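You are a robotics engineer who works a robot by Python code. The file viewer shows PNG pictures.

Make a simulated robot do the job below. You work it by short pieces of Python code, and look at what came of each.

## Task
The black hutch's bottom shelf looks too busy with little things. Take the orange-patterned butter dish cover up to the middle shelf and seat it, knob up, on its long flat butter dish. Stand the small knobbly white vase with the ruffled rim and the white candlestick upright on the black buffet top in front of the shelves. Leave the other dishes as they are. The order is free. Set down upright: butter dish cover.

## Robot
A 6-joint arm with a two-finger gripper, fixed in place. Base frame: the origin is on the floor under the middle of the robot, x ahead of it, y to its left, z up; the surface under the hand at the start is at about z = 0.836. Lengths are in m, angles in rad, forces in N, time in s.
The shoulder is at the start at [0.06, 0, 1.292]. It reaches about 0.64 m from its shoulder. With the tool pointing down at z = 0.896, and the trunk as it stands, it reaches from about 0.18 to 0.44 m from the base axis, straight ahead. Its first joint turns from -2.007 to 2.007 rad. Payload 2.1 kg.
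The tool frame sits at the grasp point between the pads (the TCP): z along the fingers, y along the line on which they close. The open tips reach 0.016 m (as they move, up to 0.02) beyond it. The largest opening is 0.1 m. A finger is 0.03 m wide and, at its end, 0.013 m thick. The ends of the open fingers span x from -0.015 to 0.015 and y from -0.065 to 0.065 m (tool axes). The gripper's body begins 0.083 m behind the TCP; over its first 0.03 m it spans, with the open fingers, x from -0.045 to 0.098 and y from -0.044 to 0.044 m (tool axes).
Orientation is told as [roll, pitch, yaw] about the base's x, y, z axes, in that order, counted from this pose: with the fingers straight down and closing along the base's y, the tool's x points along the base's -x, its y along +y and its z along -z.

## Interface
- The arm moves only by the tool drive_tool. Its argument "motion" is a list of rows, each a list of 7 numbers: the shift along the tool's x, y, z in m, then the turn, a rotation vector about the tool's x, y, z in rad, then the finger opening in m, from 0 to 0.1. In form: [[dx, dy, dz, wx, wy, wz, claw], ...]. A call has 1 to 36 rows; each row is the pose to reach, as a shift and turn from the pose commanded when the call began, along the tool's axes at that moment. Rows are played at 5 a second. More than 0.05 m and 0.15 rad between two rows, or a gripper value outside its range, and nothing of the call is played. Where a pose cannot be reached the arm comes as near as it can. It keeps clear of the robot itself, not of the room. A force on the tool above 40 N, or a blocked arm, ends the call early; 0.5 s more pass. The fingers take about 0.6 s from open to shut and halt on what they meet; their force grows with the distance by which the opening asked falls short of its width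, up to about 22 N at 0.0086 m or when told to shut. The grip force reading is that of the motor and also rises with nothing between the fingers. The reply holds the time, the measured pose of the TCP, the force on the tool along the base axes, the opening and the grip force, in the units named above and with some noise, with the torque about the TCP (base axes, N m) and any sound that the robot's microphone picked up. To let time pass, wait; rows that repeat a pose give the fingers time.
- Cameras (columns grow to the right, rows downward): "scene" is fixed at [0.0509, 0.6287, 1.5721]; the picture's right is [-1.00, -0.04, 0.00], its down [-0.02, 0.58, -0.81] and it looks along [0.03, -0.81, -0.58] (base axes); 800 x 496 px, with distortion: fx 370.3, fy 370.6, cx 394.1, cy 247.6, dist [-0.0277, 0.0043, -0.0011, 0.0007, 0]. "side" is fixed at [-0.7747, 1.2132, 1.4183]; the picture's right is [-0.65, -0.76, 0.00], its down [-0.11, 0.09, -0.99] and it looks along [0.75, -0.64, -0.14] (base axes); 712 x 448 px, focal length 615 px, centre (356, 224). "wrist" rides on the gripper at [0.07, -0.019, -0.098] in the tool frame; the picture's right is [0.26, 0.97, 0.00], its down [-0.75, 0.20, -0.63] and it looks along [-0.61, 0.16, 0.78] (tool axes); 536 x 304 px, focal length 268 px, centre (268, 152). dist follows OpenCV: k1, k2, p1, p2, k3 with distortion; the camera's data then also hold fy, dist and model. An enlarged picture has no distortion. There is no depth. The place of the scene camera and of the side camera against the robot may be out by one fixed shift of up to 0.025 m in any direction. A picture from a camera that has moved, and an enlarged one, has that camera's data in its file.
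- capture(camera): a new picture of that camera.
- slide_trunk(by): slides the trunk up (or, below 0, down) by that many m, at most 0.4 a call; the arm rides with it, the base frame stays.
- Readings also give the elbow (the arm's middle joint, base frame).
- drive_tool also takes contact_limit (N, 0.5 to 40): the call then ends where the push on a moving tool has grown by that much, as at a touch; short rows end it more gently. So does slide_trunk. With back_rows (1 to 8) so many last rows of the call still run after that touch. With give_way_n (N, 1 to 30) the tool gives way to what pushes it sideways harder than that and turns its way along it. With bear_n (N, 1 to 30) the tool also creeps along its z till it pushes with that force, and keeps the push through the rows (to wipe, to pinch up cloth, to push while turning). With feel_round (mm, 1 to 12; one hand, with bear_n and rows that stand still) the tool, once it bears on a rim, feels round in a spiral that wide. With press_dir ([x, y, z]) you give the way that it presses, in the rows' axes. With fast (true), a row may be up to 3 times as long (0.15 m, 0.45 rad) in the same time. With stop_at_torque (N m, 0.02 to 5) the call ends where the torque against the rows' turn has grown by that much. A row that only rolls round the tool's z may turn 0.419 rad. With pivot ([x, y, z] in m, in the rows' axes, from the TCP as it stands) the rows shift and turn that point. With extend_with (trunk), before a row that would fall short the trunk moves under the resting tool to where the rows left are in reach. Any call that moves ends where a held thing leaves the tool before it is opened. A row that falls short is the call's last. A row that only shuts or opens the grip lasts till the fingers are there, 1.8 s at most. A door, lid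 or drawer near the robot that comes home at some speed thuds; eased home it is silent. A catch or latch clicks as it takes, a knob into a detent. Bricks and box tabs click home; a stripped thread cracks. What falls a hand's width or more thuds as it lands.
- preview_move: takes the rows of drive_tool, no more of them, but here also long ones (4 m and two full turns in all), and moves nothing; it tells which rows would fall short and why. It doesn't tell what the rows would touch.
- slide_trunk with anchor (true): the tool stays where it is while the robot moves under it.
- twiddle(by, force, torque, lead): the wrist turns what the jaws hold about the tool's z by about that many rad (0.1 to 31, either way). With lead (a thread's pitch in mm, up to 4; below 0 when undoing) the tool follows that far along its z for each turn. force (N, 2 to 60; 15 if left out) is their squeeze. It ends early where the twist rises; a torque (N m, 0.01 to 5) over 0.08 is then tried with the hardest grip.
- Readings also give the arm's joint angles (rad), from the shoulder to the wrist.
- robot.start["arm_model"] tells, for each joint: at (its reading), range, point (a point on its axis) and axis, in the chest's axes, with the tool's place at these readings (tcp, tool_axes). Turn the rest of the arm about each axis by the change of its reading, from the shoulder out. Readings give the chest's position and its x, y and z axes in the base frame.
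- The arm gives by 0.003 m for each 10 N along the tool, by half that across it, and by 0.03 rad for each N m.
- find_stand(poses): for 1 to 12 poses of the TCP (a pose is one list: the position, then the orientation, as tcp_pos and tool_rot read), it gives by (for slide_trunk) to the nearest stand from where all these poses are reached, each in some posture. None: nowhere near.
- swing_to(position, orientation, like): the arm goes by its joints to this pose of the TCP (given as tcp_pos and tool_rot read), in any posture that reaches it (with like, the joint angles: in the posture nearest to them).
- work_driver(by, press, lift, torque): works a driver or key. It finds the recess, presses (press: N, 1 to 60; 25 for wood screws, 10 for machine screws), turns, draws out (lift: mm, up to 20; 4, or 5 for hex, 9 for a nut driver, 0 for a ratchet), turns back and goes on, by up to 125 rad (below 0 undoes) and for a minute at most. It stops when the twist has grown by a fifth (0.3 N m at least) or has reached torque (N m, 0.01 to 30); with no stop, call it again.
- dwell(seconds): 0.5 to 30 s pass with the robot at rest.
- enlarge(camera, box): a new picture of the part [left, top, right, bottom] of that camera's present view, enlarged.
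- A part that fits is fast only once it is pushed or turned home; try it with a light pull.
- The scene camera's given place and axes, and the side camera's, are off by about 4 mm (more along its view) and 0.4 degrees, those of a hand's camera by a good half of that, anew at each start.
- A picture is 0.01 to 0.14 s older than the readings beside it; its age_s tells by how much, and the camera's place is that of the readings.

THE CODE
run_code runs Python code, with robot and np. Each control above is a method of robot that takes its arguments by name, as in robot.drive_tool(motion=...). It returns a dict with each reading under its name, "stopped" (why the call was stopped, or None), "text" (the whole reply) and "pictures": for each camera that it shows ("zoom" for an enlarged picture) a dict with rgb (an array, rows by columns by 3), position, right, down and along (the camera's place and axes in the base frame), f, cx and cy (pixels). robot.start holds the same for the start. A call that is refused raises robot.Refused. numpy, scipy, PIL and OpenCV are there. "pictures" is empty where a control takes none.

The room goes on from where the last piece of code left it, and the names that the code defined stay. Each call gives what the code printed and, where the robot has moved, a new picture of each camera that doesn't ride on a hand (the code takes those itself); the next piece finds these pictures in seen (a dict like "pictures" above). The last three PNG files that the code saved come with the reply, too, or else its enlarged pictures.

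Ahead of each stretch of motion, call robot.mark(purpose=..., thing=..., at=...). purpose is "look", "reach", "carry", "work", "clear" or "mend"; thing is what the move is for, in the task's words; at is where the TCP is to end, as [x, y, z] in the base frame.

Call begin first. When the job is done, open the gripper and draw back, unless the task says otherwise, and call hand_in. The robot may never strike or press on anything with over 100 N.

Request:
begin()

```text
The code runs in /workdir/runs/start0.
time_s: 0.0
tcp_pos: [0.2178, 0.1927, 1.3875]
tool_rot: [-0.001, 0.0, 0.0]
wrist_force: [0.4, -0.5, -0.3]
ft_torque: [0.01, 0.01, 0.0]
width: 0.1002
grasp_force: 0.1
joint angles: [-0.881, 0.218, 0.0, 0.941, 0.0, 1.983, 0.881]
elbow: [0.1113, 0.0563, 1.4967]
trunk travel left (down, up): [-0.927, 0.063]
chest position: [-0.0, 0.0003, 1.2928]
chest axes: [[1.0, -0.0002, 0.0], [0.0002, 1.0, -0.0003], [0.0, 0.0003, 1.0]]
at 0 s; pictures: scene, side
```

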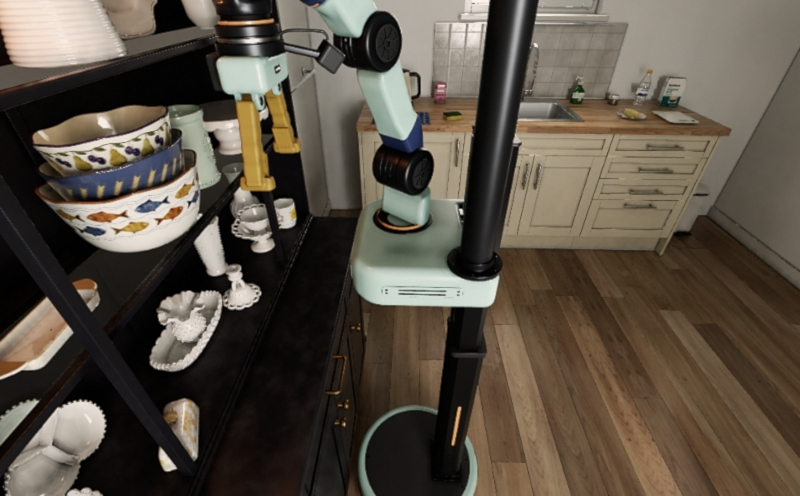

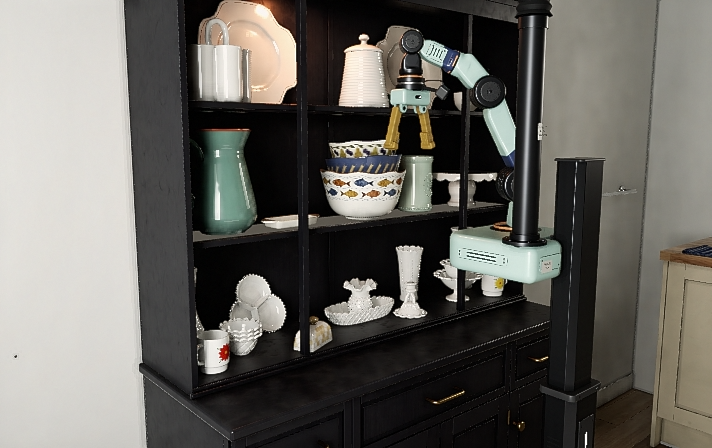

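```python
import json
print({k:v for k,v in robot.start.items() if k not in ('pictures',)})
for c,p in robot.start['pictures'].items():
    print(c,{k:v for k,v in p.items() if k!='rgb'})
from PIL import Image
def save(p,name):
    Image.fromarray(p['rgb']).save(name)
z1=robot.enlarge(camera='side',box=[180,200,420,400]); 
print(z1['text'])
z2=robot.enlarge(camera='side',box=[300,220,520,360])
w=robot.capture(camera='wrist')
print(w['text'])
save(z1['pictures']['zoom'],'a.png');save(z2['pictures']['zoom'],'b.png');save(w['pictures']['wrist'],'c.png')
```

```text
{'stopped': None, 'text': 'time_s: 0.0\ntcp_pos: [0.2178, 0.1927, 1.3875]\ntool_rot: [-0.001, 0.0, 0.0]\nwrist_force: [0.4, -0.5, -0.3]\nft_torque: [0.01, 0.01, 0.0]\nwidth: 0.1002\ngrasp_force: 0.1\njoint angles: [-0.881, 0.218, 0.0, 0.941, 0.0, 1.983, 0.881]\nelbow: [0.1113, 0.0563, 1.4967]\ntrunk travel left (down, up): [-0.927, 0.063]\nchest position: [-0.0, 0.0003, 1.2928]\nchest axes: [[1.0, -0.0002, 0.0], [0.0002, 1.0, -0.0003], [0.0, 0.0003, 1.0]]', 'time_s': 0.0, 'tcp_pos': [0.2178, 0.1927, 1.3875], 'tool_rot': [-0.001, 0.0, 0.0], 'wrist_force': [0.4, -0.5, -0.3], 'ft_torque': [0.01, 0.01, 0.0], 'width': 0.1002, 'grasp_force': 0.1, 'joint angles': [-0.881, 0.218, 0.0, 0.941, 0.0, 1.983, 0.881], 'elbow': [0.1113, 0.0563, 1.4967], 'trunk travel left (down, up)': [-0.927, 0.063], 'chest position': [-0.0, 0.0003, 1.2928], 'chest axes': [[1.0, -0.0002, 0.0], [0.0002, 1.0, -0.0003], [0.0, 0.0003, 1.0]], 'arm_model': {'at': [-0.88157, 0.21817, 0.0, 0.94038, -0.00017, 1.98304, 0.88139], 'range': [[-1.95477, 1.95477], [-0.31416, 2.70526], [0.0, 0.0], [0.03491, 2.56563], [-2.86234, 2.86234], [-2.00713, 2.00713], [-3.00197, 3.00197]], 'point': [[0.06, -0.0003, -0.1], [0.06, -0.0003, 0.0], [0.069, 0.0106, 0.064], [0.1087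, 0.0587, 0.2068], [0.1387, 0.095, 0.2601], [0.2185, 0.192, 0.3151], [0.2185, 0.192, 0.2451]], 'axis': [[0.0, 0.0003, -1.0], [-0.7718, 0.6359, 0.0002], [0.0, 0.0, 0.0], [-0.7718, 0.6359, 0.0002], [0.5827, 0.707, 0.4008], [-0.7717, 0.6359, 0.0001], [0.0001, 0.0002, -1.0]], 'slides': [False, False, False, False, False, False, False], 'tcp': [0.2186, 0.192, 0.0951], 'tool_axes': [[-1.0, -0.0001, -0.0001], [-0.0001, 1.0, 0.0002], [0.0001, 0.0002, -1.0]]}}
scene {'position': array([0.0509, 0.6287, 1.5721]), 'right': array([-0.9992, -0.0406,  0.    ]), 'down': array([-0.0236,  0.5809, -0.8136]), 'along': array([ 0.033 , -0.813 , -0.5814]), 'f': 370.3, 'cx': 394.1, 'cy': 247.6, 'fy': 370.6, 'dist': array([-0.0277,  0.0043, -0.0011,  0.0007,  0.    ]), 'model': 'radial', 'age_s': 0.029}
wrist {'position': array([0.1487, 0.1745, 1.4865]), 'right': array([-0.2599,  0.9656, -0.0015]), 'down': array([0.7502, 0.2028, 0.6293]), 'along': array([ 0.608 ,  0.1624, -0.7771]), 'f': 267.6, 'cx': 268.0, 'cy': 152.0, 'age_s': 0.03}
side {'position': array([-0.7747,  1.2132,  1.4183]), 'right': array([-0.6489, -0.7609,  0.    ]), 'down': array([-0.1093,  0.0932, -0.9896]), 'along': array([ 0.753 , -0.6422, -0.1436]), 'f': 615.4, 'cx': 356.0, 'cy': 224.0, 'age_s': 0.037}
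2.24 times; it has an f, cx and cy of its own
taken
at 0 s; pictures: a.png, b.png, c.png
```

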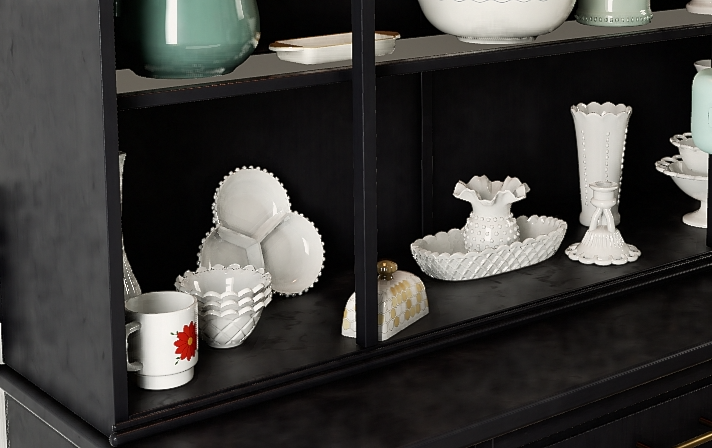

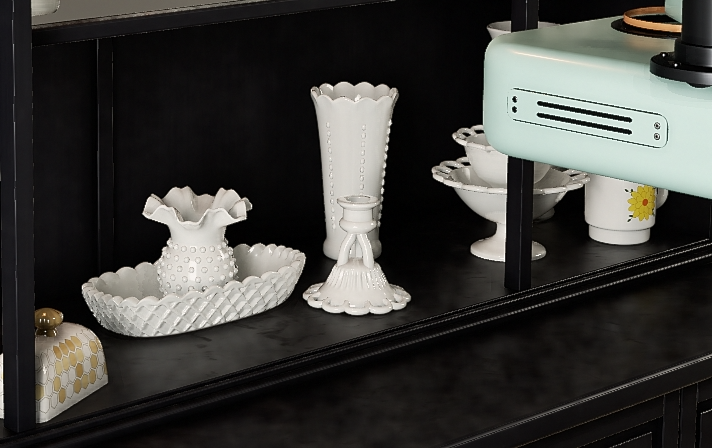

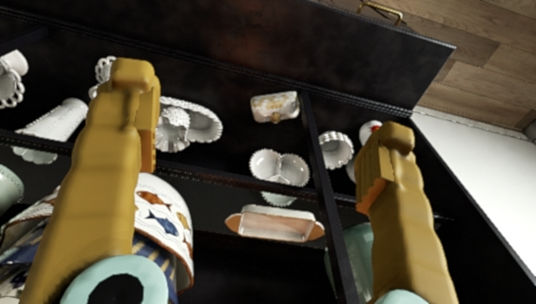

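```python
Z={}
def zoom(cam,box,name):
    z=robot.enlarge(camera=cam,box=box); p=z['pictures']['zoom']; Z[name]=p; save(p,name+'.png'); print(name,p['rgb'].shape,p['f'],p['cx'],p['cy']); return p
zoom('scene',[120,370,280,496],'s_cover')
zoom('scene',[120,240,300,390],'s_vase')
zoom('scene',[0,250,160,400],'s_dish')
```

```text
s_cover (499, 800, 3) 1397.3 1148.9 -465.0
s_vase (499, 800, 3) 1208.1 1010.2 24.6
s_dish (499, 800, 3) 1189.8 1352.8 -8.5
at 0 s; pictures: s_cover.png, s_vase.png, s_dish.png
```

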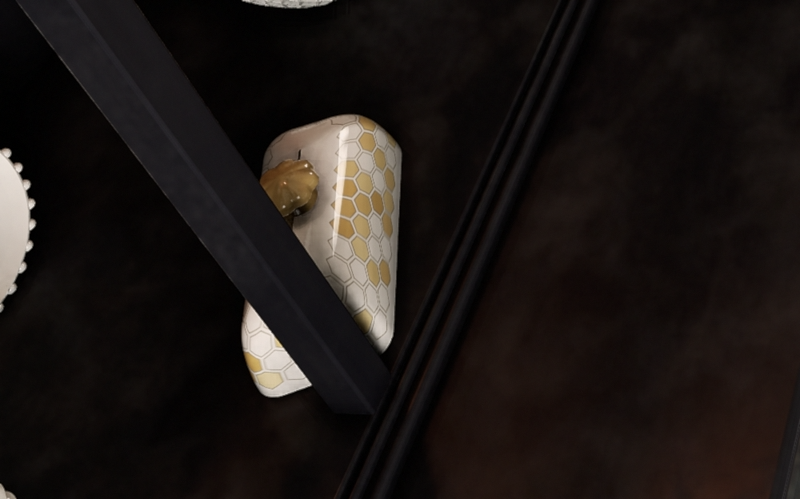

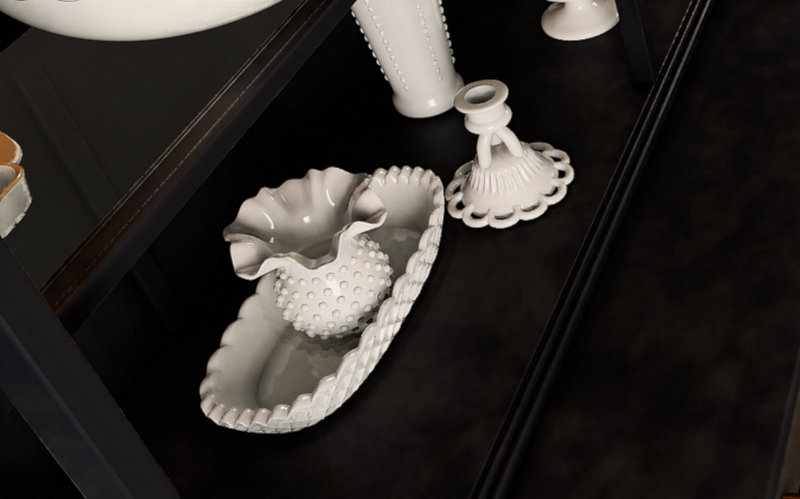

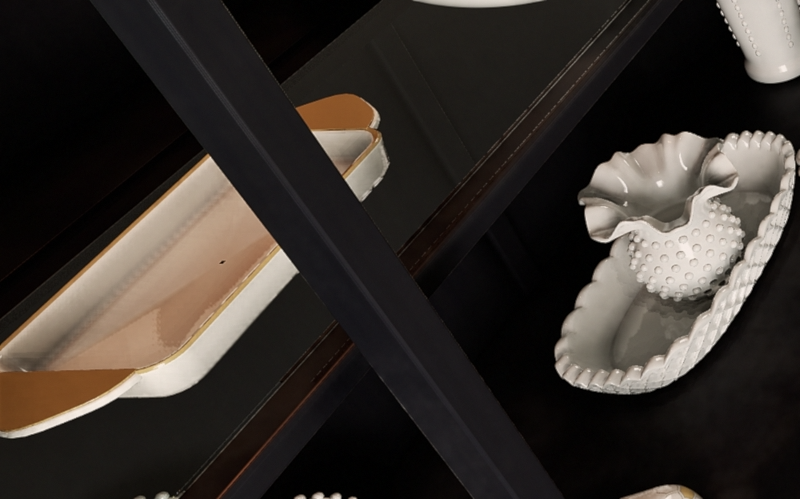

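```python
zoom('side',[270,295,370,365],'d_cover')
zoom('side',[240,185,350,250],'d_dish')
zoom('wrist',[200,70,360,260],'w_cover')
```

```text
d_cover (448, 712, 3) 3938.8 586.4 -454.4
d_dish (448, 712, 3) 3983.5 750.8 266.1
w_cover (304, 536, 3) 428.2 248.8 131.2
at 0 s; pictures: d_cover.png, d_dish.png, w_cover.png
```

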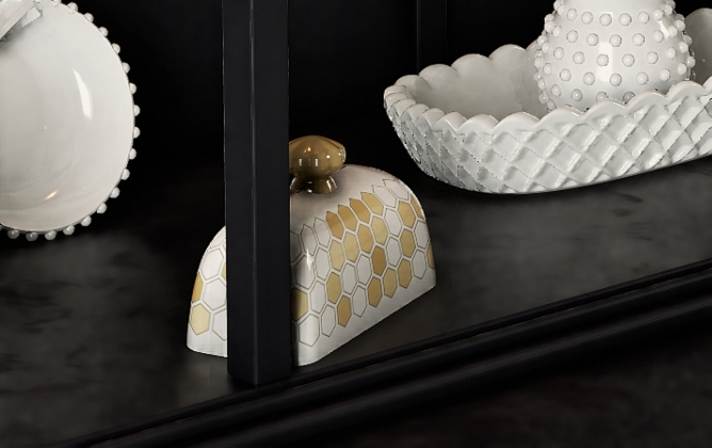

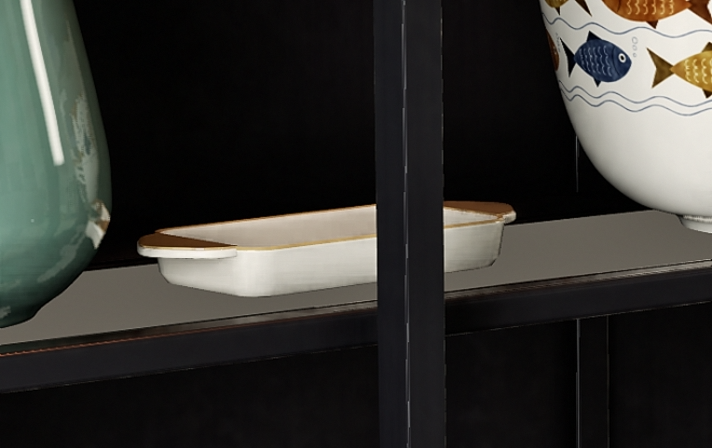

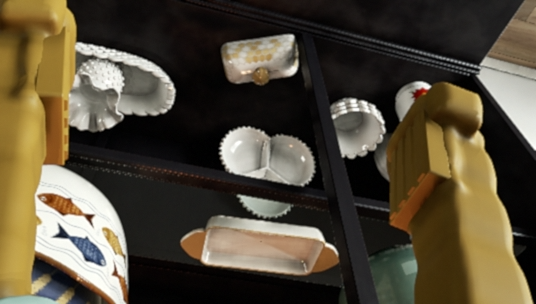

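```python
import cv2
from scipy.spatial.transform import Rotation as Rot
np.set_printoptions(precision=4,suppress=True,linewidth=160)
def ray(p,u,v):
    if 'dist' in p and p.get('dist') is not None:
        K=np.array([[p['f'],0,p['cx']],[0,p.get('fy',p['f']),p['cy']],[0,0,1]])
        x,y=cv2.undistortPoints(np.array([[[u,v]]],float),K,np.array(p['dist']))[0,0]
    else:
        x=(u-p['cx'])/p['f']; y=(v-p['cy'])/p.get('fy',p['f'])
    d=np.array(p['along'])+x*np.array(p['right'])+y*np.array(p['down'])
    return np.array(p['position'],float),d/np.linalg.norm(d)
def proj(p,X):
    X=np.atleast_2d(X)-np.array(p['position'])
    c=np.stack([X@p['right'],X@p['down'],X@p['along']],1)
    if 'dist' in p and p.get('dist') is not None:
        K=np.array([[p['f'],0,p['cx']],[0,p.get('fy',p['f']),p['cy']],[0,0,1]])
        return cv2.projectPoints(c,np.zeros(3),np.zeros(3),K,np.array(p['dist']))[0][:,0]
    return np.stack([p['cx']+p['f']*c[:,0]/c[:,2],p['cy']+p.get('fy',p['f'])*c[:,1]/c[:,2]],1)
def tri(*obs):
    A=np.zeros((3,3));b=np.zeros(3);R=[]
    for p,u,v in obs:
        o,d=ray(p,u,v);M=np.eye(3)-np.outer(d,d);A+=M;b+=M@o;R.append((o,M))
    X=np.linalg.solve(A,b)
    return X,[round(float(np.linalg.norm(M@(X-o))),4) for o,M in R]
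def onz(p,u,v,z):
    o,d=ray(p,u,v);return o+d*(z-o[2])/d[2]
def onx(p,u,v,x):
    o,d=ray(p,u,v);return o+d*(x-o[0])/d[0]
print('knob',tri((Z['s_cover'],290,186),(Z['d_cover'],316,155)),tri((Z['s_cover'],290,186),(Z['d_cover'],316,155),(Z['w_cover'],262,76)))
zoom('scene',[210,40,330,210],'s_hand')
zoom('side',[370,80,460,160],'d_hand')
zoom('wrist',[240,80,320,130],'w_cover2')
```

```text
knob (array([0.4674, 0.2937, 0.9457]), [0.003, 0.003]) (array([0.4739, 0.2856, 0.9381]), [0.0027, 0.007, 0.0056])
s_hand (499, 800, 3) 1071.3 763.0 607.7
d_hand (448, 712, 3) 3446.4 25.6 806.4
w_cover2 (304, 536, 3) 1627.2 195.0 437.8
at 0 s; pictures: s_hand.png, d_hand.png, w_cover2.png
```

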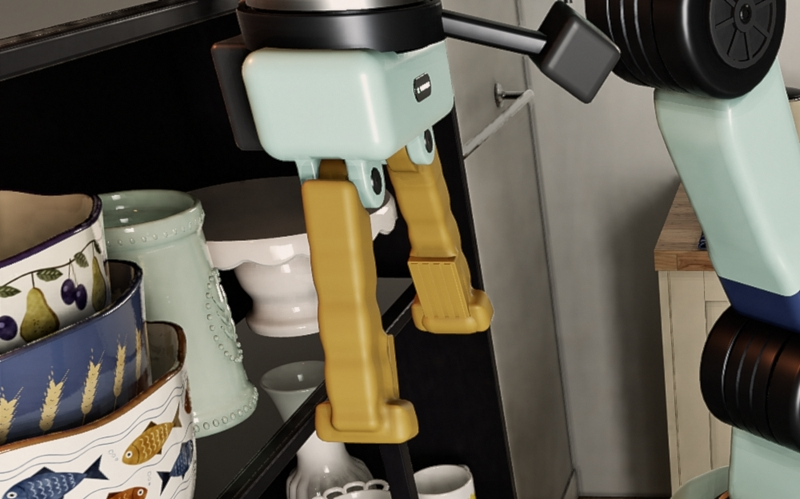

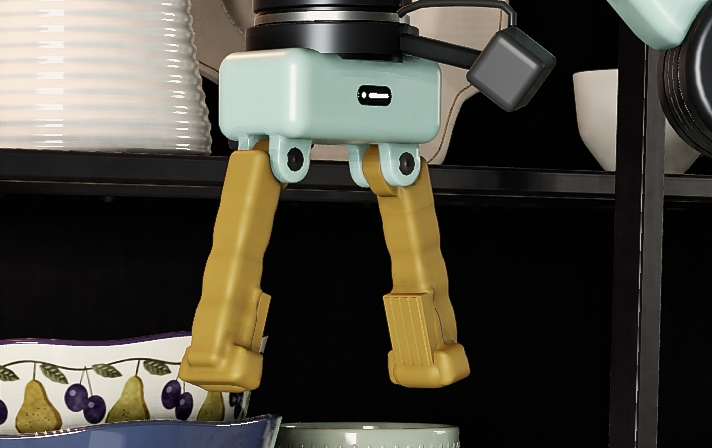

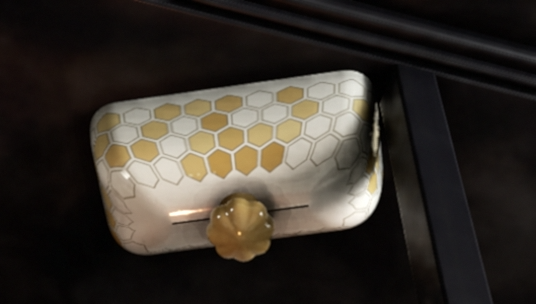

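```python
from PIL import ImageDraw
def overlay(p,pts,name,lines=None,scale=1,col=(255,0,0)):
    im=Image.fromarray(p['rgb']).convert('RGB')
    if scale!=1: im=im.resize((int(im.width*scale),int(im.height*scale)),Image.LANCZOS)
    d=ImageDraw.Draw(im)
    if pts is not None and len(pts):
        for u,v in proj(p,np.array(pts))*scale:
            d.ellipse([u-2,v-2,u+2,v+2],outline=col)
    for L in (lines or []):
        q=proj(p,np.array(L))*scale
        d.line([tuple(x) for x in q],fill=(0,255,0),width=1)
    im.save(name)
T=np.array([0.2178,0.1927,1.3875])
L=[]
for s in (1,-1):
    L.append([T+np.array([a,s*b,-0.016]) for a,b in [(-.015,.05),(.015,.05),(.015,.065),(-.015,.065),(-.015,.05)]])
overlay(Z['s_hand'],[T],'a.png',L);overlay(Z['d_hand'],[T],'b.png',L)
```

```text
at 0 s; pictures: a.png, b.png
```

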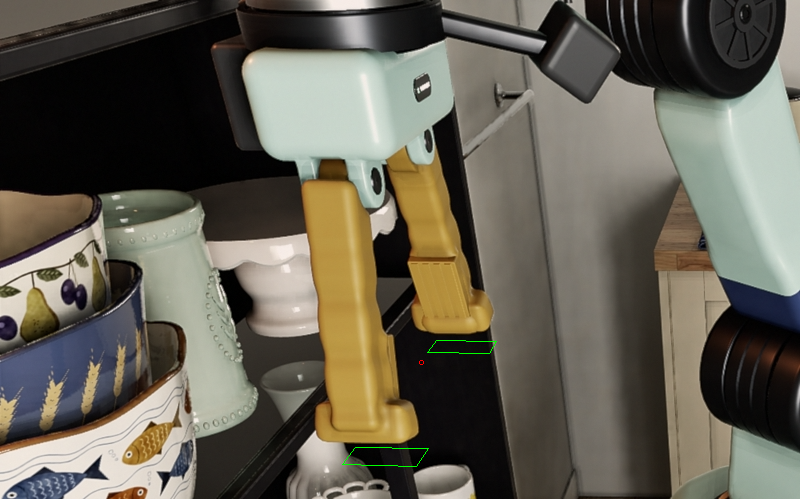

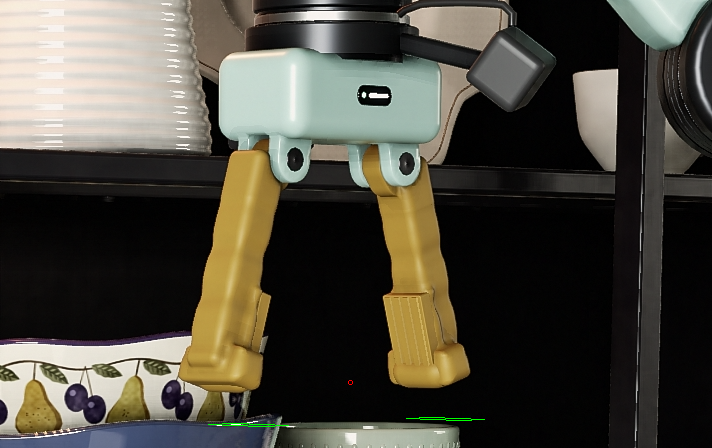

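```python
a=tri((Z['s_hand'],366,430),(Z['d_hand'],222,386)); b=tri((Z['s_hand'],452,323),(Z['d_hand'],430,382))
print(a,b, (a[0]+b[0])/2-(T+[0,0,-0.016]))
zoom('wrist',[210,190,340,260],'w_dish')
zoom('wrist',[130,80,240,170],'w_vase')
zoom('wrist',[60,40,170,130],'w_candle')
```

```text
(array([0.2187, 0.2625, 1.388 ]), [0.0014, 0.0014]) (array([0.2177, 0.145 , 1.3871]), [0.0001, 0.0001]) [0.0004 0.0111 0.0161]
w_dish (304, 536, 3) 1103.5 239.1 -149.0
w_vase (304, 536, 3) 904.0 548.4 243.2
w_candle (304, 536, 3) 904.0 784.8 378.3
at 0 s; pictures: w_dish.png, w_vase.png, w_candle.png
```

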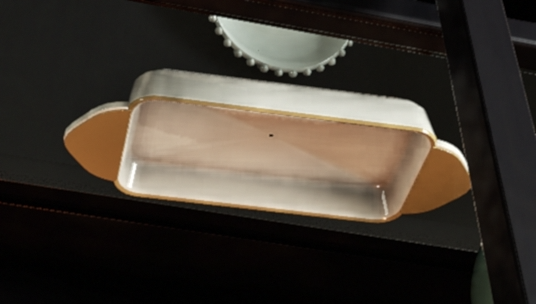

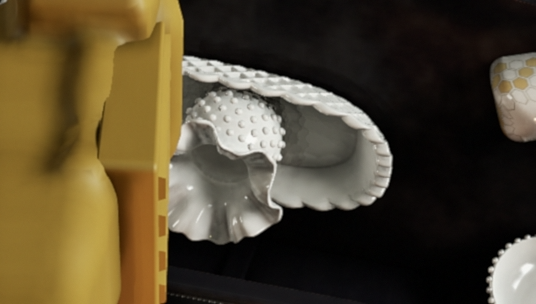

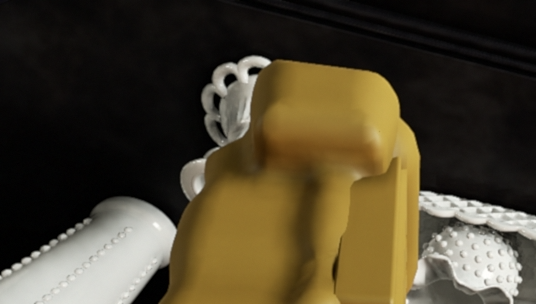

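```python
SH=np.array([0.0004,0.0111,0.0161])
def fix(p):
    q=dict(p); q['position']=np.array(p['position'])-SH; return q
F={k:(fix(v) if k[0] in 'sd' else v) for k,v in Z.items()}
F['scene']=fix(robot.start['pictures']['scene']);F['side']=fix(robot.start['pictures']['side']);F['wrist']=robot.start['pictures']['wrist']
F['d_a']=fix(z1['pictures']['zoom']);F['d_b']=fix(z2['pictures']['zoom'])
def t(name,*obs):
    X,r=tri(*[(F[k],u,v) for k,u,v in obs]); print(name,X,r); return X
t('knob',('s_cover',290,186),('d_cover',316,155),('w_cover2',240,226))
t('knob sw',('s_cover',290,186),('w_cover2',240,226))
t('knob dw',('d_cover',316,155),('w_cover2',240,226))
t('dot',('s_dish',222,262),('w_dish',271,135))
t('cov front y+',('d_cover',308,364),('w_cover2',360,73))
t('cov front y-',('d_cover',436,285),('w_cover2',96,108),('s_cover',400,150))
t('tab y+',('d_dish',150,240),('w_dish',470,177))
t('tab y-',('d_dish',505,206),('w_dish',65,137),('s_dish',352,96))
t('post base front',('d_cover',257,385),('s_cover',372,414))
t('candle top',('d_b',359,200),('s_vase',481,94))
t('candle base',('d_b',357,296),('s_vase',511,184))
t('vase top',('d_b',197,204),('s_vase',305,218))
t('vase body',('d_b',197,270),('s_vase',334,283),('w_vase',236,133))
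t('tall vase base',('d_b',352,250),('s_vase',428,97))
```

```text
knob [0.4721 0.2799 0.9276] [0.0049, 0.0021, 0.0034]
knob sw [0.4704 0.2793 0.9294] [0.004, 0.004]
knob dw [0.476  0.2802 0.927 ] [0.0004, 0.0004]
dot [0.5428 0.2958 1.1755] [0.0044, 0.0044]
cov front y+ [0.4294 0.3201 0.861 ] [0.001, 0.001]
cov front y- [0.4718 0.2187 0.8583] [0.0023, 0.0041, 0.0058]
tab y+ [0.5378 0.3876 1.1903] [0.0006, 0.0006]
tab y- [0.5507 0.2045 1.1878] [0.0018, 0.005, 0.0055]
post base front [0.4156 0.3504 0.8632] [0.0026, 0.0026]
candle top [ 0.495  -0.101   0.9617] [0.0018, 0.0018]
candle base [ 0.4924 -0.0975  0.8696] [0.0018, 0.0018]
vase top [0.5558 0.047  0.97  ] [0.0027, 0.0027]
vase body [0.561  0.0422 0.9043] [0.0028, 0.0032, 0.0017]
tall vase base [ 0.6085 -0.2065  0.8709] [0.0006, 0.0006]
at 0 s; pictures: none, as the robot has not moved
```

```python
def bright(p,g=0.5):
    q=dict(p); q['rgb']=(255*(p['rgb']/255.)**g).astype(np.uint8); return q
def zoomf(cam,box,name,g=1.0):
    z=robot.enlarge(camera=cam,box=box); p=z['pictures']['zoom']; Z[name]=p; F[name]=fix(p) if cam!='wrist' else p
    save(bright(p,g),name+'.png'); return F[name]
for k in ('scene','side','wrist'):
    p=bright(F[k]); im=Image.fromarray(p['rgb']); s=2 if k!='wrist' else 3
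    im.resize((im.width*s,im.height*s),Image.LANCZOS).save(k+'_b.png')
```

```text
at 0 s; pictures: scene_b.png, side_b.png, wrist_b.png
```

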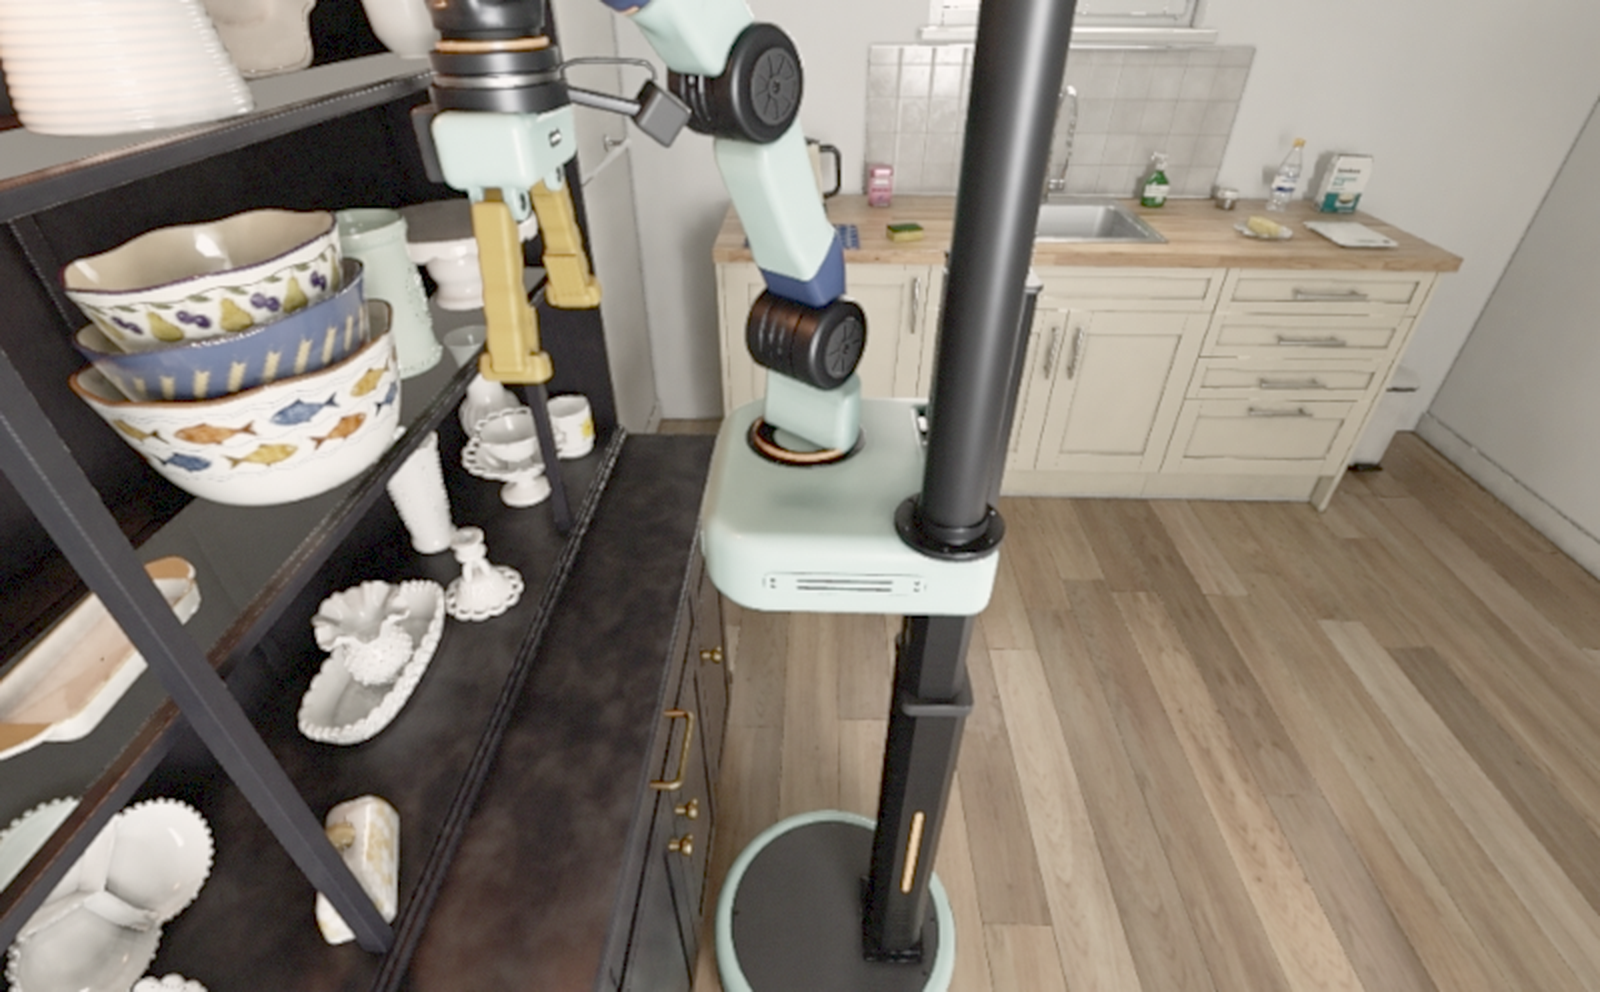

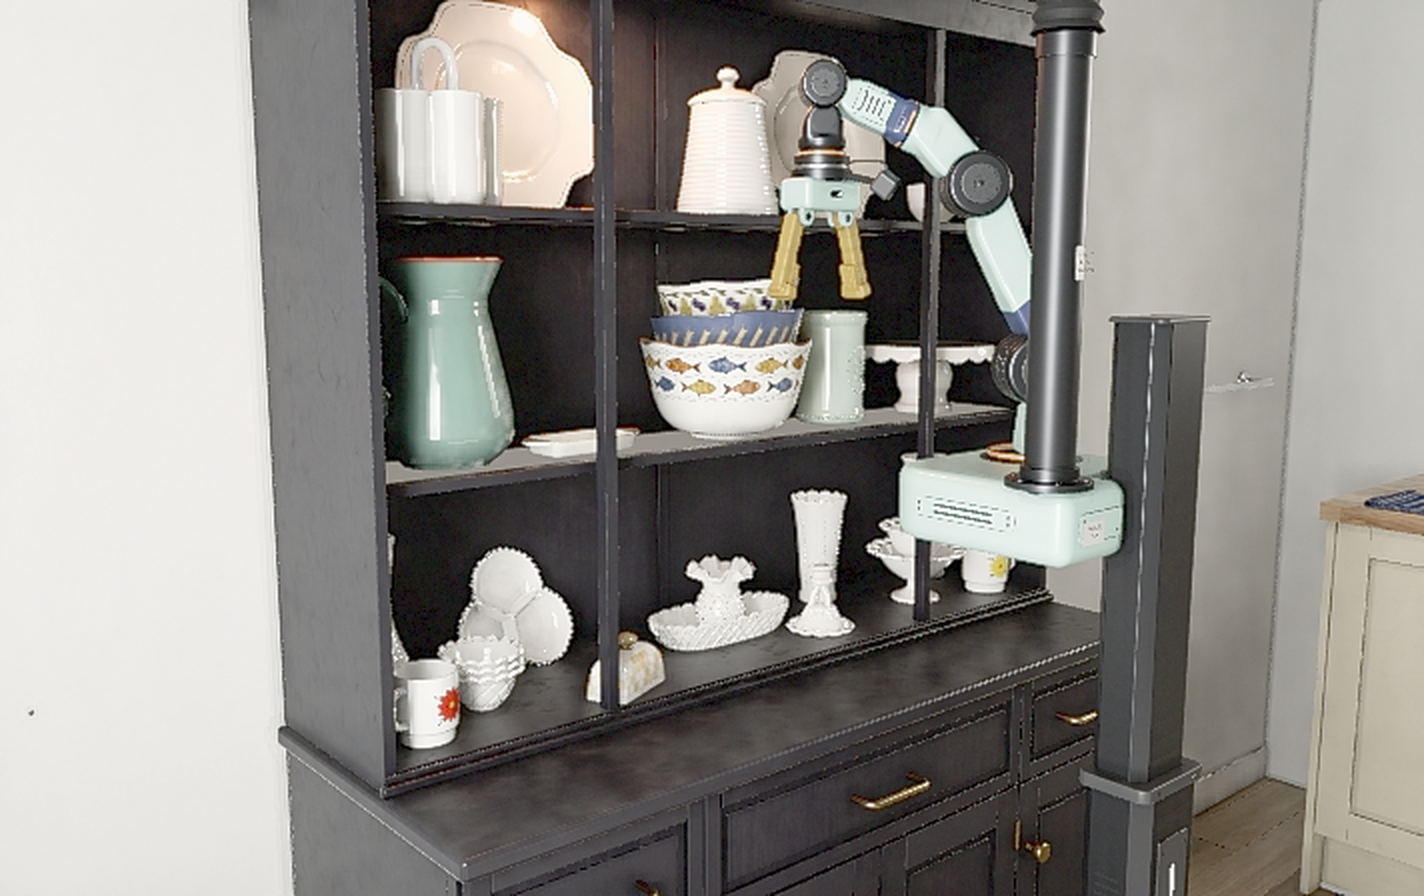

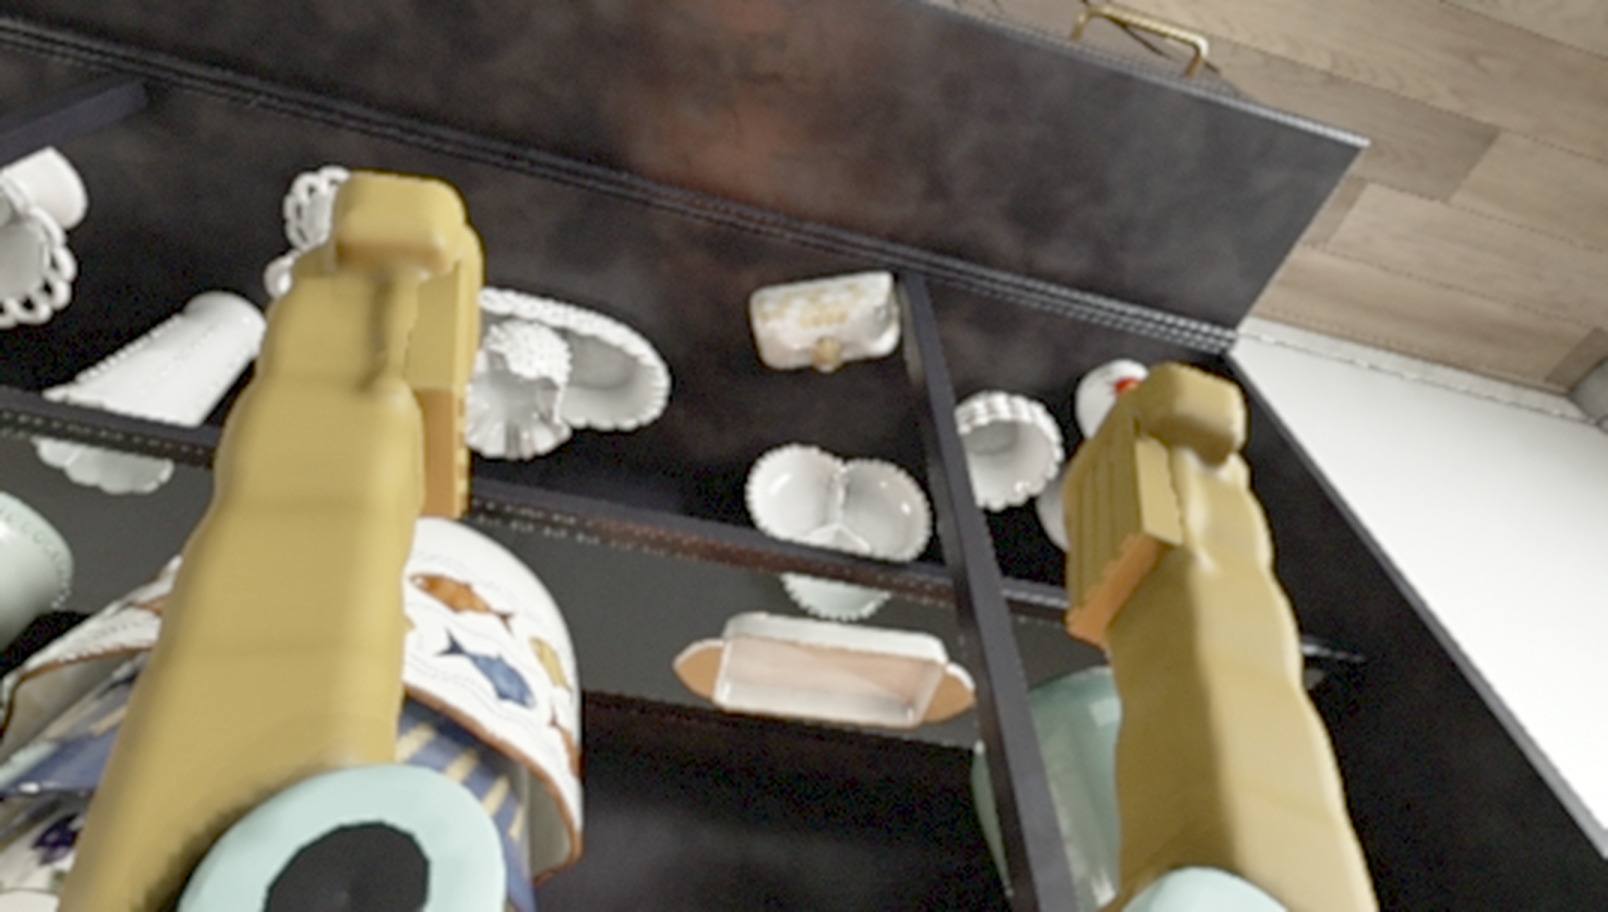

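```python
t('buffet corner',('side',463/2,866/2),('wrist',1366/3,143/3))
t('hutch base corner',('side',385/2,797/2),('wrist',1240/3,326/3))
for uv in [(712,440),(690,600),(650,780),(605,980)]: print('buffet edge',onz(F['scene'],uv[0]/2,uv[1]/2,0.836))
for uv in [(628,435),(545,640),(470,820),(395,985)]: print('hutch base edge',onz(F['scene'],uv[0]/2,uv[1]/2,0.836))
for uv in [(920,0),(1366,143)]: print('w buffet edge',onz(F['wrist'],uv[0]/3,uv[1]/3,0.836))
for uv in [(0,15),(600,170),(1240,326)]: print('w hutch edge',onz(F['wrist'],uv[0]/3,uv[1]/3,0.836))
t('post2 base',('side',922/2,620/2),('scene',566/2,532/2),('wrist',145/3,88/3))
t('post1 base',('side',609/2,709/2),('scene',388/2,952/2),('wrist',912/3,275/3))
# rail of the mid shelf: intersect planes
def line_from(obsA,obsB):
    ns=[];os=[]
    for k,uvs in (obsA,obsB):
        o,d1=ray(F[k],*uvs[0]);_,d2=ray(F[k],*uvs[1]);n=np.cross(d1,d2);ns.append(n/np.linalg.norm(n));os.append(o)
    out=[]
    for y in (-0.1,0.3):
        A=np.array([ns[0],ns[1],[0,1,0]]);b=np.array([ns[0]@os[0],ns[1]@os[1],y]);out.append(np.linalg.solve(A,b))
    return np.array(out)
print('mid rail lower front',line_from(('side',[(400/2,496/2),(900/2,437/2)]),('wrist',[(0,390/3),(945/3,565/3)])))
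print('mid rail lower front (scene)',line_from(('side',[(400/2,496/2),(900/2,437/2)]),('scene',[(0,960/2),(400/2,470/2)])))
print('top rail lower front (scene)',line_from(('side',[(385/2,219/2),(920/2,232/2)]),('scene',[(0,222/2),(425/2,92/2)])))
print('chest',[onz(F['scene'],704/2,520/2,z) for z in (1.1,1.15,1.19)])
t('chest corner',('side',902/2,480/2),('scene',712/2,545/2))
t('chest corner low',('side',905/2,530/2),('scene',735/2,600/2))
t('bowl rim right',('side',641/2,340/2),('scene',72/2,380/2))
t('handle',('side',857/2,800/2),('scene',672/2,787/2))
# hand camera cube
for n,a,b in [('c1',(560,2),(513,27)),('c2',(620,57),(556,58)),('c3',(588,102),(513,111)),('c4',(540,55),(467,75))]:
    X=t(n,('s_hand',)+a,('d_hand',)+b); print('   tool',(X-T)*[-1,1,-1])
```

```text
buffet corner [0.2335 0.6593 0.8319] [0.0009, 0.0009]
hutch base corner [0.4033 0.6557 0.8417] [0.0018, 0.0018]
buffet edge [ 0.2408 -0.5604  0.836 ]
buffet edge [ 0.2183 -0.132   0.836 ]
buffet edge [0.2205 0.151  0.836 ]
buffet edge [0.2228 0.3501 0.836 ]
hutch base edge [ 0.4018 -0.5721  0.836 ]
hutch base edge [ 0.3984 -0.0482  0.836 ]
hutch base edge [0.3997 0.207  0.836 ]
hutch base edge [0.4065 0.3639 0.836 ]
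w buffet edge [0.2314 0.2815 0.836 ]
w buffet edge [0.2336 0.6571 0.836 ]
w hutch edge [ 0.4133 -0.3569  0.836 ]
w hutch edge [0.4131 0.0736 0.836 ]
w hutch edge [0.404 0.658 0.836]
post2 base [ 0.4255 -0.2491  0.8614] [0.002, 0.0038, 0.0033]
post1 base [0.421  0.3453 0.8592] [0.0046, 0.0068, 0.0041]
mid rail lower front [[ 0.4808 -0.1     1.1452]
 [ 0.4715  0.3     1.1508]]
mid rail lower front (scene) [[ 0.4649 -0.1     1.1483]
 [ 0.4577  0.3     1.1534]]
top rail lower front (scene) [[ 0.4542 -0.1     1.4574]
 [ 0.4662  0.3     1.4565]]
chest [array([0.1598, 0.0265, 1.1   ]), array([0.1478, 0.0914, 1.15  ]), array([0.1382, 0.1432, 1.19  ])]
chest corner [0.1328 0.1447 1.1655] [0.0003, 0.0003]
chest corner low [0.1156 0.1559 1.1128] [0.0011, 0.0011]
bowl rim right [0.6252 0.1375 1.3032] [0.0025, 0.0025]
handle [0.2167 0.1083 0.7463] [0.0073, 0.0073]
c1 [0.1432 0.1704 1.5088] [0.0007, 0.0007]
   tool [ 0.0746 -0.0223 -0.1213]
c2 [0.1213 0.1715 1.4934] [0.0033, 0.0033]
   tool [ 0.0965 -0.0212 -0.1059]
c3 [0.1344 0.1793 1.4764] [0.0005, 0.0005]
   tool [ 0.0834 -0.0134 -0.0889]
c4 [0.1493 0.1885 1.492 ] [0.0013, 0.0013]
   tool [ 0.0685 -0.0042 -0.1045]
at 0 s; pictures: none, as the robot has not moved
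```

```python
zoomf('side',[385,272,435,325],'d_candle')
zoomf('side',[318,270,400,332],'d_vase')
zoomf('scene',[212,258,272,316],'s_candle')
```

```text
at 0 s; pictures: d_candle.png, d_vase.png, s_candle.png
```

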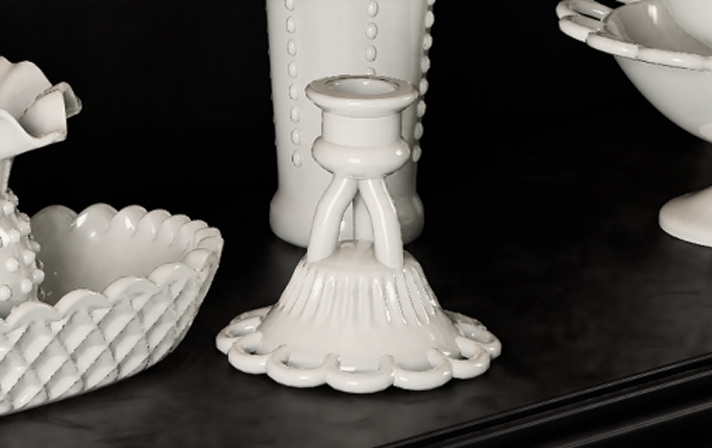

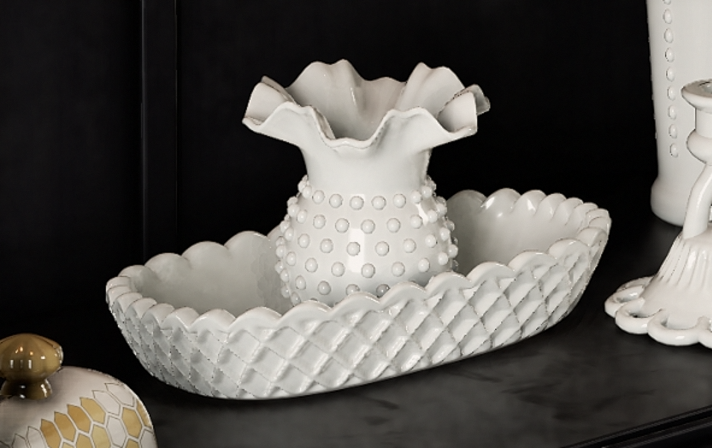

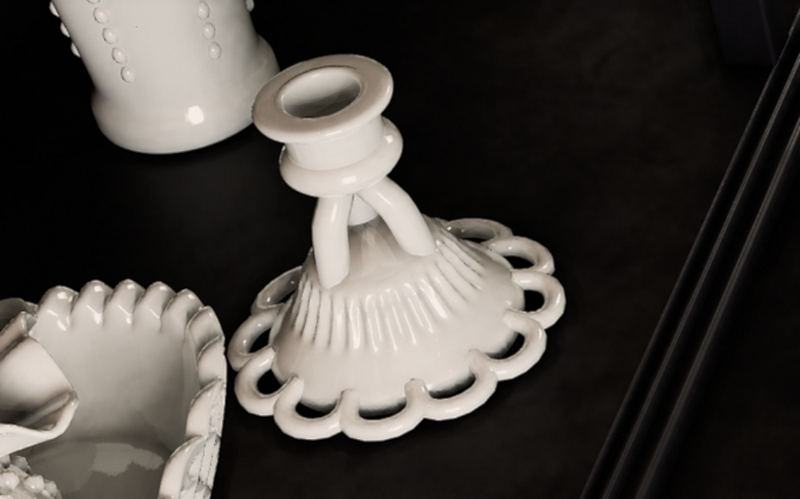

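```python
C=t('candle top',('d_candle',362,89),('s_candle',321,93))
def profile(k,ax,rows):
    p=F[k]
    for name,u0,u1,v in rows:
        out=[]
        for u in (u0,u1):
            o,d=ray(p,u,v); s=((ax[:2]-o[:2])@d[:2])/(d[:2]@d[:2]); out.append(o+s*d)
        print('  ',name,'dia %.4f z %.4f'%(np.linalg.norm(out[0]-out[1]),(out[0][2]+out[1][2])/2),(out[0]+out[1])/2)
profile('d_candle',C,[('rim',306,418,92),('cup',322,402,125),('ring',313,410,155),('neck',335,385,180),('legs',308,403,255),('base',216,501,345)])
V=np.array([0.559,0.044,0.9])
profile('d_vase',V,[('rim',243,490,108),('neck',305,428,170),('sh',288,446,205),('body',276,458,250),('low',283,452,290)])
t('oval y+',('d_vase',112,283),('s_vase',240,425))
t('oval y-',('d_vase',590,212),('s_vase',410,172))
print(onz(F['s_vase'],375,335,0.905),onz(F['d_vase'],400,290,0.905))
am=robot.start['arm_model']
Q0=np.array(am['at']);PT=np.array(am['point']);AX=np.array(am['axis']);RG=np.array(am['range'])
TA=np.array(am['tool_axes']).T
def fk(q,zc):
    R=np.eye(3);p=np.zeros(3);pts=[]
    for i in range(7):
        pts.append(R@PT[i]+p+[0,0,zc])
        if i==2: continue
        Ri=Rot.from_rotvec(AX[i]/np.linalg.norm(AX[i])*(q[i]-Q0[i])).as_matrix()
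        p=p+R@(PT[i]-Ri@PT[i]);R=R@Ri
    return R@np.array(am['tcp'])+p+[0,0,zc],R@TA,np.array(pts)
from scipy.optimize import least_squares
IDX=[0,1,3,4,5,6]
def ik(P,R,zc,q0):
    def f(x):
        q=np.zeros(7);q[IDX]=x;p,r,_=fk(q,zc)
        return np.r_[p-P,0.3*Rot.from_matrix(r@R.T).as_rotvec()]
    x0=np.clip(np.array(q0)[IDX],RG[IDX,0]+1e-4,RG[IDX,1]-1e-4)
    s=least_squares(f,x0,bounds=(RG[IDX,0],RG[IDX,1]))
    q=np.zeros(7);q[IDX]=s.x;return q,np.linalg.norm(s.fun)
R0=np.diag([-1.,1,-1])
def ori(tilt,yaw): return Rot.from_euler('xyz',[0,-np.radians(tilt),np.radians(yaw)]).as_matrix()@R0
def rpy2R(r): return Rot.from_euler('xyz',r).as_matrix()@R0
def R2rpy(R): return Rot.from_matrix(R@R0.T).as_euler('xyz')
def show(name,P,tilt,yaw,zc):
    az=np.arctan2(P[1],P[0]-0.06)
    q,e=ik(np.array(P),ori(tilt,yaw),zc,[-az,0.8,0,1.5,0,-0.3,0]); _,_,pts=fk(q,zc)
    print(name,zc,q.round(2),'err %.4f'%e,'elbow',pts[3].round(3),'wrist',pts[5].round(3))
for zc in (1.0,1.08,1.16,1.22):
    show('candle',[0.494,-0.099,0.945],58,-13,zc)
    show('candle put',[0.315,-0.30,0.921],58,-50,zc)
    show('vase',[0.559,0.044,0.915],58,5,zc)
    show('vase put',[0.315,-0.17,0.885],58,-34,zc)
    show('vase put2',[0.315,0.25,0.885],58,44,zc)
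    show('cover',[0.474,0.28,0.935],55,38,zc)
for zc in (1.25,1.3,1.35): show('cover put',[0.544,0.296,1.25],55,20,zc)
```

```text
candle top [ 0.4953 -0.1005  0.9617] [0.0018, 0.0018]
   rim dia 0.0398 z 0.9598 [ 0.4964 -0.0992  0.9598]
   cup dia 0.0285 z 0.9477 [ 0.4963 -0.0994  0.9477]
   ring dia 0.0345 z 0.9367 [ 0.4963 -0.0993  0.9367]
   neck dia 0.0178 z 0.9275 [ 0.4967 -0.0991  0.9275]
   legs dia 0.0339 z 0.8999 [ 0.4975 -0.0982  0.8999]
   base dia 0.1020 z 0.8670 [ 0.4957 -0.0982  0.867 ]
   rim dia 0.1005 z 0.9650 [0.5595 0.0467 0.965 ]
   neck dia 0.0502 z 0.9388 [0.5602 0.046  0.9388]
   sh dia 0.0645 z 0.9242 [0.5599 0.046  0.9242]
   body dia 0.0744 z 0.9053 [0.5598 0.0461 0.9053]
   low dia 0.0692 z 0.8884 [0.5597 0.0458 0.8884]
oval y+ [0.5488 0.1783 0.9195] [0.0061, 0.0061]
oval y- [ 0.5583 -0.0786  0.8996] [0.0, 0.0]
[0.5054 0.0885 0.905 ] [0.5082 0.0734 0.905 ]
candle 1.0 [ 0.22  0.35  0.    2.07  0.02 -0.3  -0.01] err 0.0000 elbow [ 0.161 -0.023  1.194] wrist [ 0.312 -0.057  1.062]
candle put 1.0 [ 0.86  0.27  0.    2.39  0.02 -0.53 -0.01] err 0.0000 elbow [ 0.117 -0.066  1.203] wrist [ 0.195 -0.157  1.038]
vase 1.0 [-0.09  0.64  0.    1.75  0.01 -0.26 -0.01] err 0.0000 elbow [0.214 0.013 1.158] wrist [0.373 0.028 1.032]
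vase put 1.0 [ 0.58  0.26  0.    2.57  0.03 -0.61 -0.01] err 0.0527 elbow [ 0.131 -0.046  1.204] wrist [ 0.208 -0.096  1.022]
vase put2 1.0 [-0.79  0.36  0.    2.57  0.02 -0.79 -0.01] err 0.0063 elbow [0.135 0.074 1.194] wrist [0.186 0.125 1.003]
cover 1.0 [-0.56  0.58  0.    1.67 -0.88 -0.11  0.81] err 0.0000 elbow [0.183 0.077 1.166] wrist [0.332 0.169 1.061]
candle 1.08 [ 0.22  0.64  0.    2.11  0.01 -0.63 -0.  ] err 0.0000 elbow [ 0.211 -0.034  1.237] wrist [ 0.312 -0.057  1.062]
candle put 1.08 [ 0.86  0.65  0.    2.39  0.01 -0.91 -0.  ] err 0.0000 elbow [ 0.162 -0.119  1.235] wrist [ 0.195 -0.157  1.038]
vase 1.08 [-0.09  0.9   0.    1.73  0.   -0.5  -0.  ] err 0.0000 elbow [0.249 0.017 1.193] wrist [0.373 0.028 1.032]
vase put 1.08 [ 0.58  0.96  0.    2.57  0.02 -1.4   0.01] err 0.0344 elbow [ 0.225 -0.107  1.18 ] wrist [ 0.184 -0.081  0.982]
vase put2 1.08 [-0.78  0.83  0.    2.51  0.02 -1.21  0.  ] err 0.0000 elbow [0.188 0.128 1.205] wrist [0.181 0.12  1.002]
cover 1.08 [-0.56  0.81  0.    1.71 -0.26 -0.35  0.18] err 0.0000 elbow [0.212 0.094 1.208] wrist [0.332 0.169 1.061]
candle 1.16 [ 0.22  0.98  0.    2.01  0.01 -0.86 -0.  ] err 0.0000 elbow [ 0.254 -0.044  1.256] wrist [ 0.312 -0.057  1.062]
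candle put 1.16 [ 0.86  1.06  0.    2.22  0.01 -1.15  0.  ] err 0.0000 elbow [ 0.194 -0.156  1.241] wrist [ 0.195 -0.157  1.038]
vase 1.16 [-0.09  1.21  0.    1.57  0.   -0.65 -0.  ] err 0.0000 elbow [0.274 0.019 1.209] wrist [0.373 0.028 1.032]
vase put 1.16 [ 0.58  1.35  0.    2.45  0.01 -1.67  0.01] err 0.0000 elbow [ 0.244 -0.12   1.179] wrist [ 0.16  -0.066  1.002]
vase put2 1.16 [-0.78  1.25  0.    2.27  0.01 -1.39  0.01] err 0.0000 elbow [0.213 0.153 1.2  ] wrist [0.181 0.12  1.002]
cover 1.16 [-0.56  1.1   0.    1.6  -0.17 -0.53  0.09] err 0.0000 elbow [0.237 0.11  1.232] wrist [0.332 0.169 1.061]
candle 1.22 [ 0.22  1.25  0.    1.84  0.01 -0.95 -0.  ] err 0.0000 elbow [ 0.271 -0.048  1.261] wrist [ 0.312 -0.057  1.062]
candle put 1.22 [ 0.86  1.34  0.    2.01  0.01 -1.22  0.  ] err 0.0000 elbow [ 0.203 -0.167  1.241] wrist [ 0.195 -0.157  1.038]
vase 1.22 [-0.09  1.47  0.    1.34  0.   -0.68 -0.  ] err 0.0000 elbow [0.28  0.019 1.212] wrist [0.373 0.028 1.032]
vase put 1.22 [ 0.58  1.61  0.    2.17  0.01 -1.66  0.01] err 0.0000 elbow [ 0.242 -0.119  1.181] wrist [ 0.16  -0.066  1.002]
vase put2 1.22 [-0.78  1.53  0.    2.    0.01 -1.4   0.01] err 0.0000 elbow [0.215 0.155 1.199] wrist [0.181 0.12  1.002]
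cover 1.22 [-0.56  1.35  0.    1.42 -0.16 -0.59  0.07] err 0.0000 elbow [0.247 0.116 1.238] wrist [0.332 0.169 1.061]
cover put 1.25 [-0.64  0.89  0.    0.76 -0.44  0.59  0.54] err 0.0000 elbow [0.212 0.113 1.364] wrist [0.375 0.234 1.376]
cover put 1.3 [-0.64  0.92  0.    0.97 -0.66  0.4   0.79] err 0.0000 elbow [0.213 0.114 1.409] wrist [0.375 0.234 1.376]
cover put 1.35 [-0.64  1.    0.    1.05  2.12 -0.28 -1.97] err 0.0000 elbow [0.22  0.119 1.443] wrist [0.375 0.234 1.376]
at 0 s; pictures: none, as the robot has not moved
```

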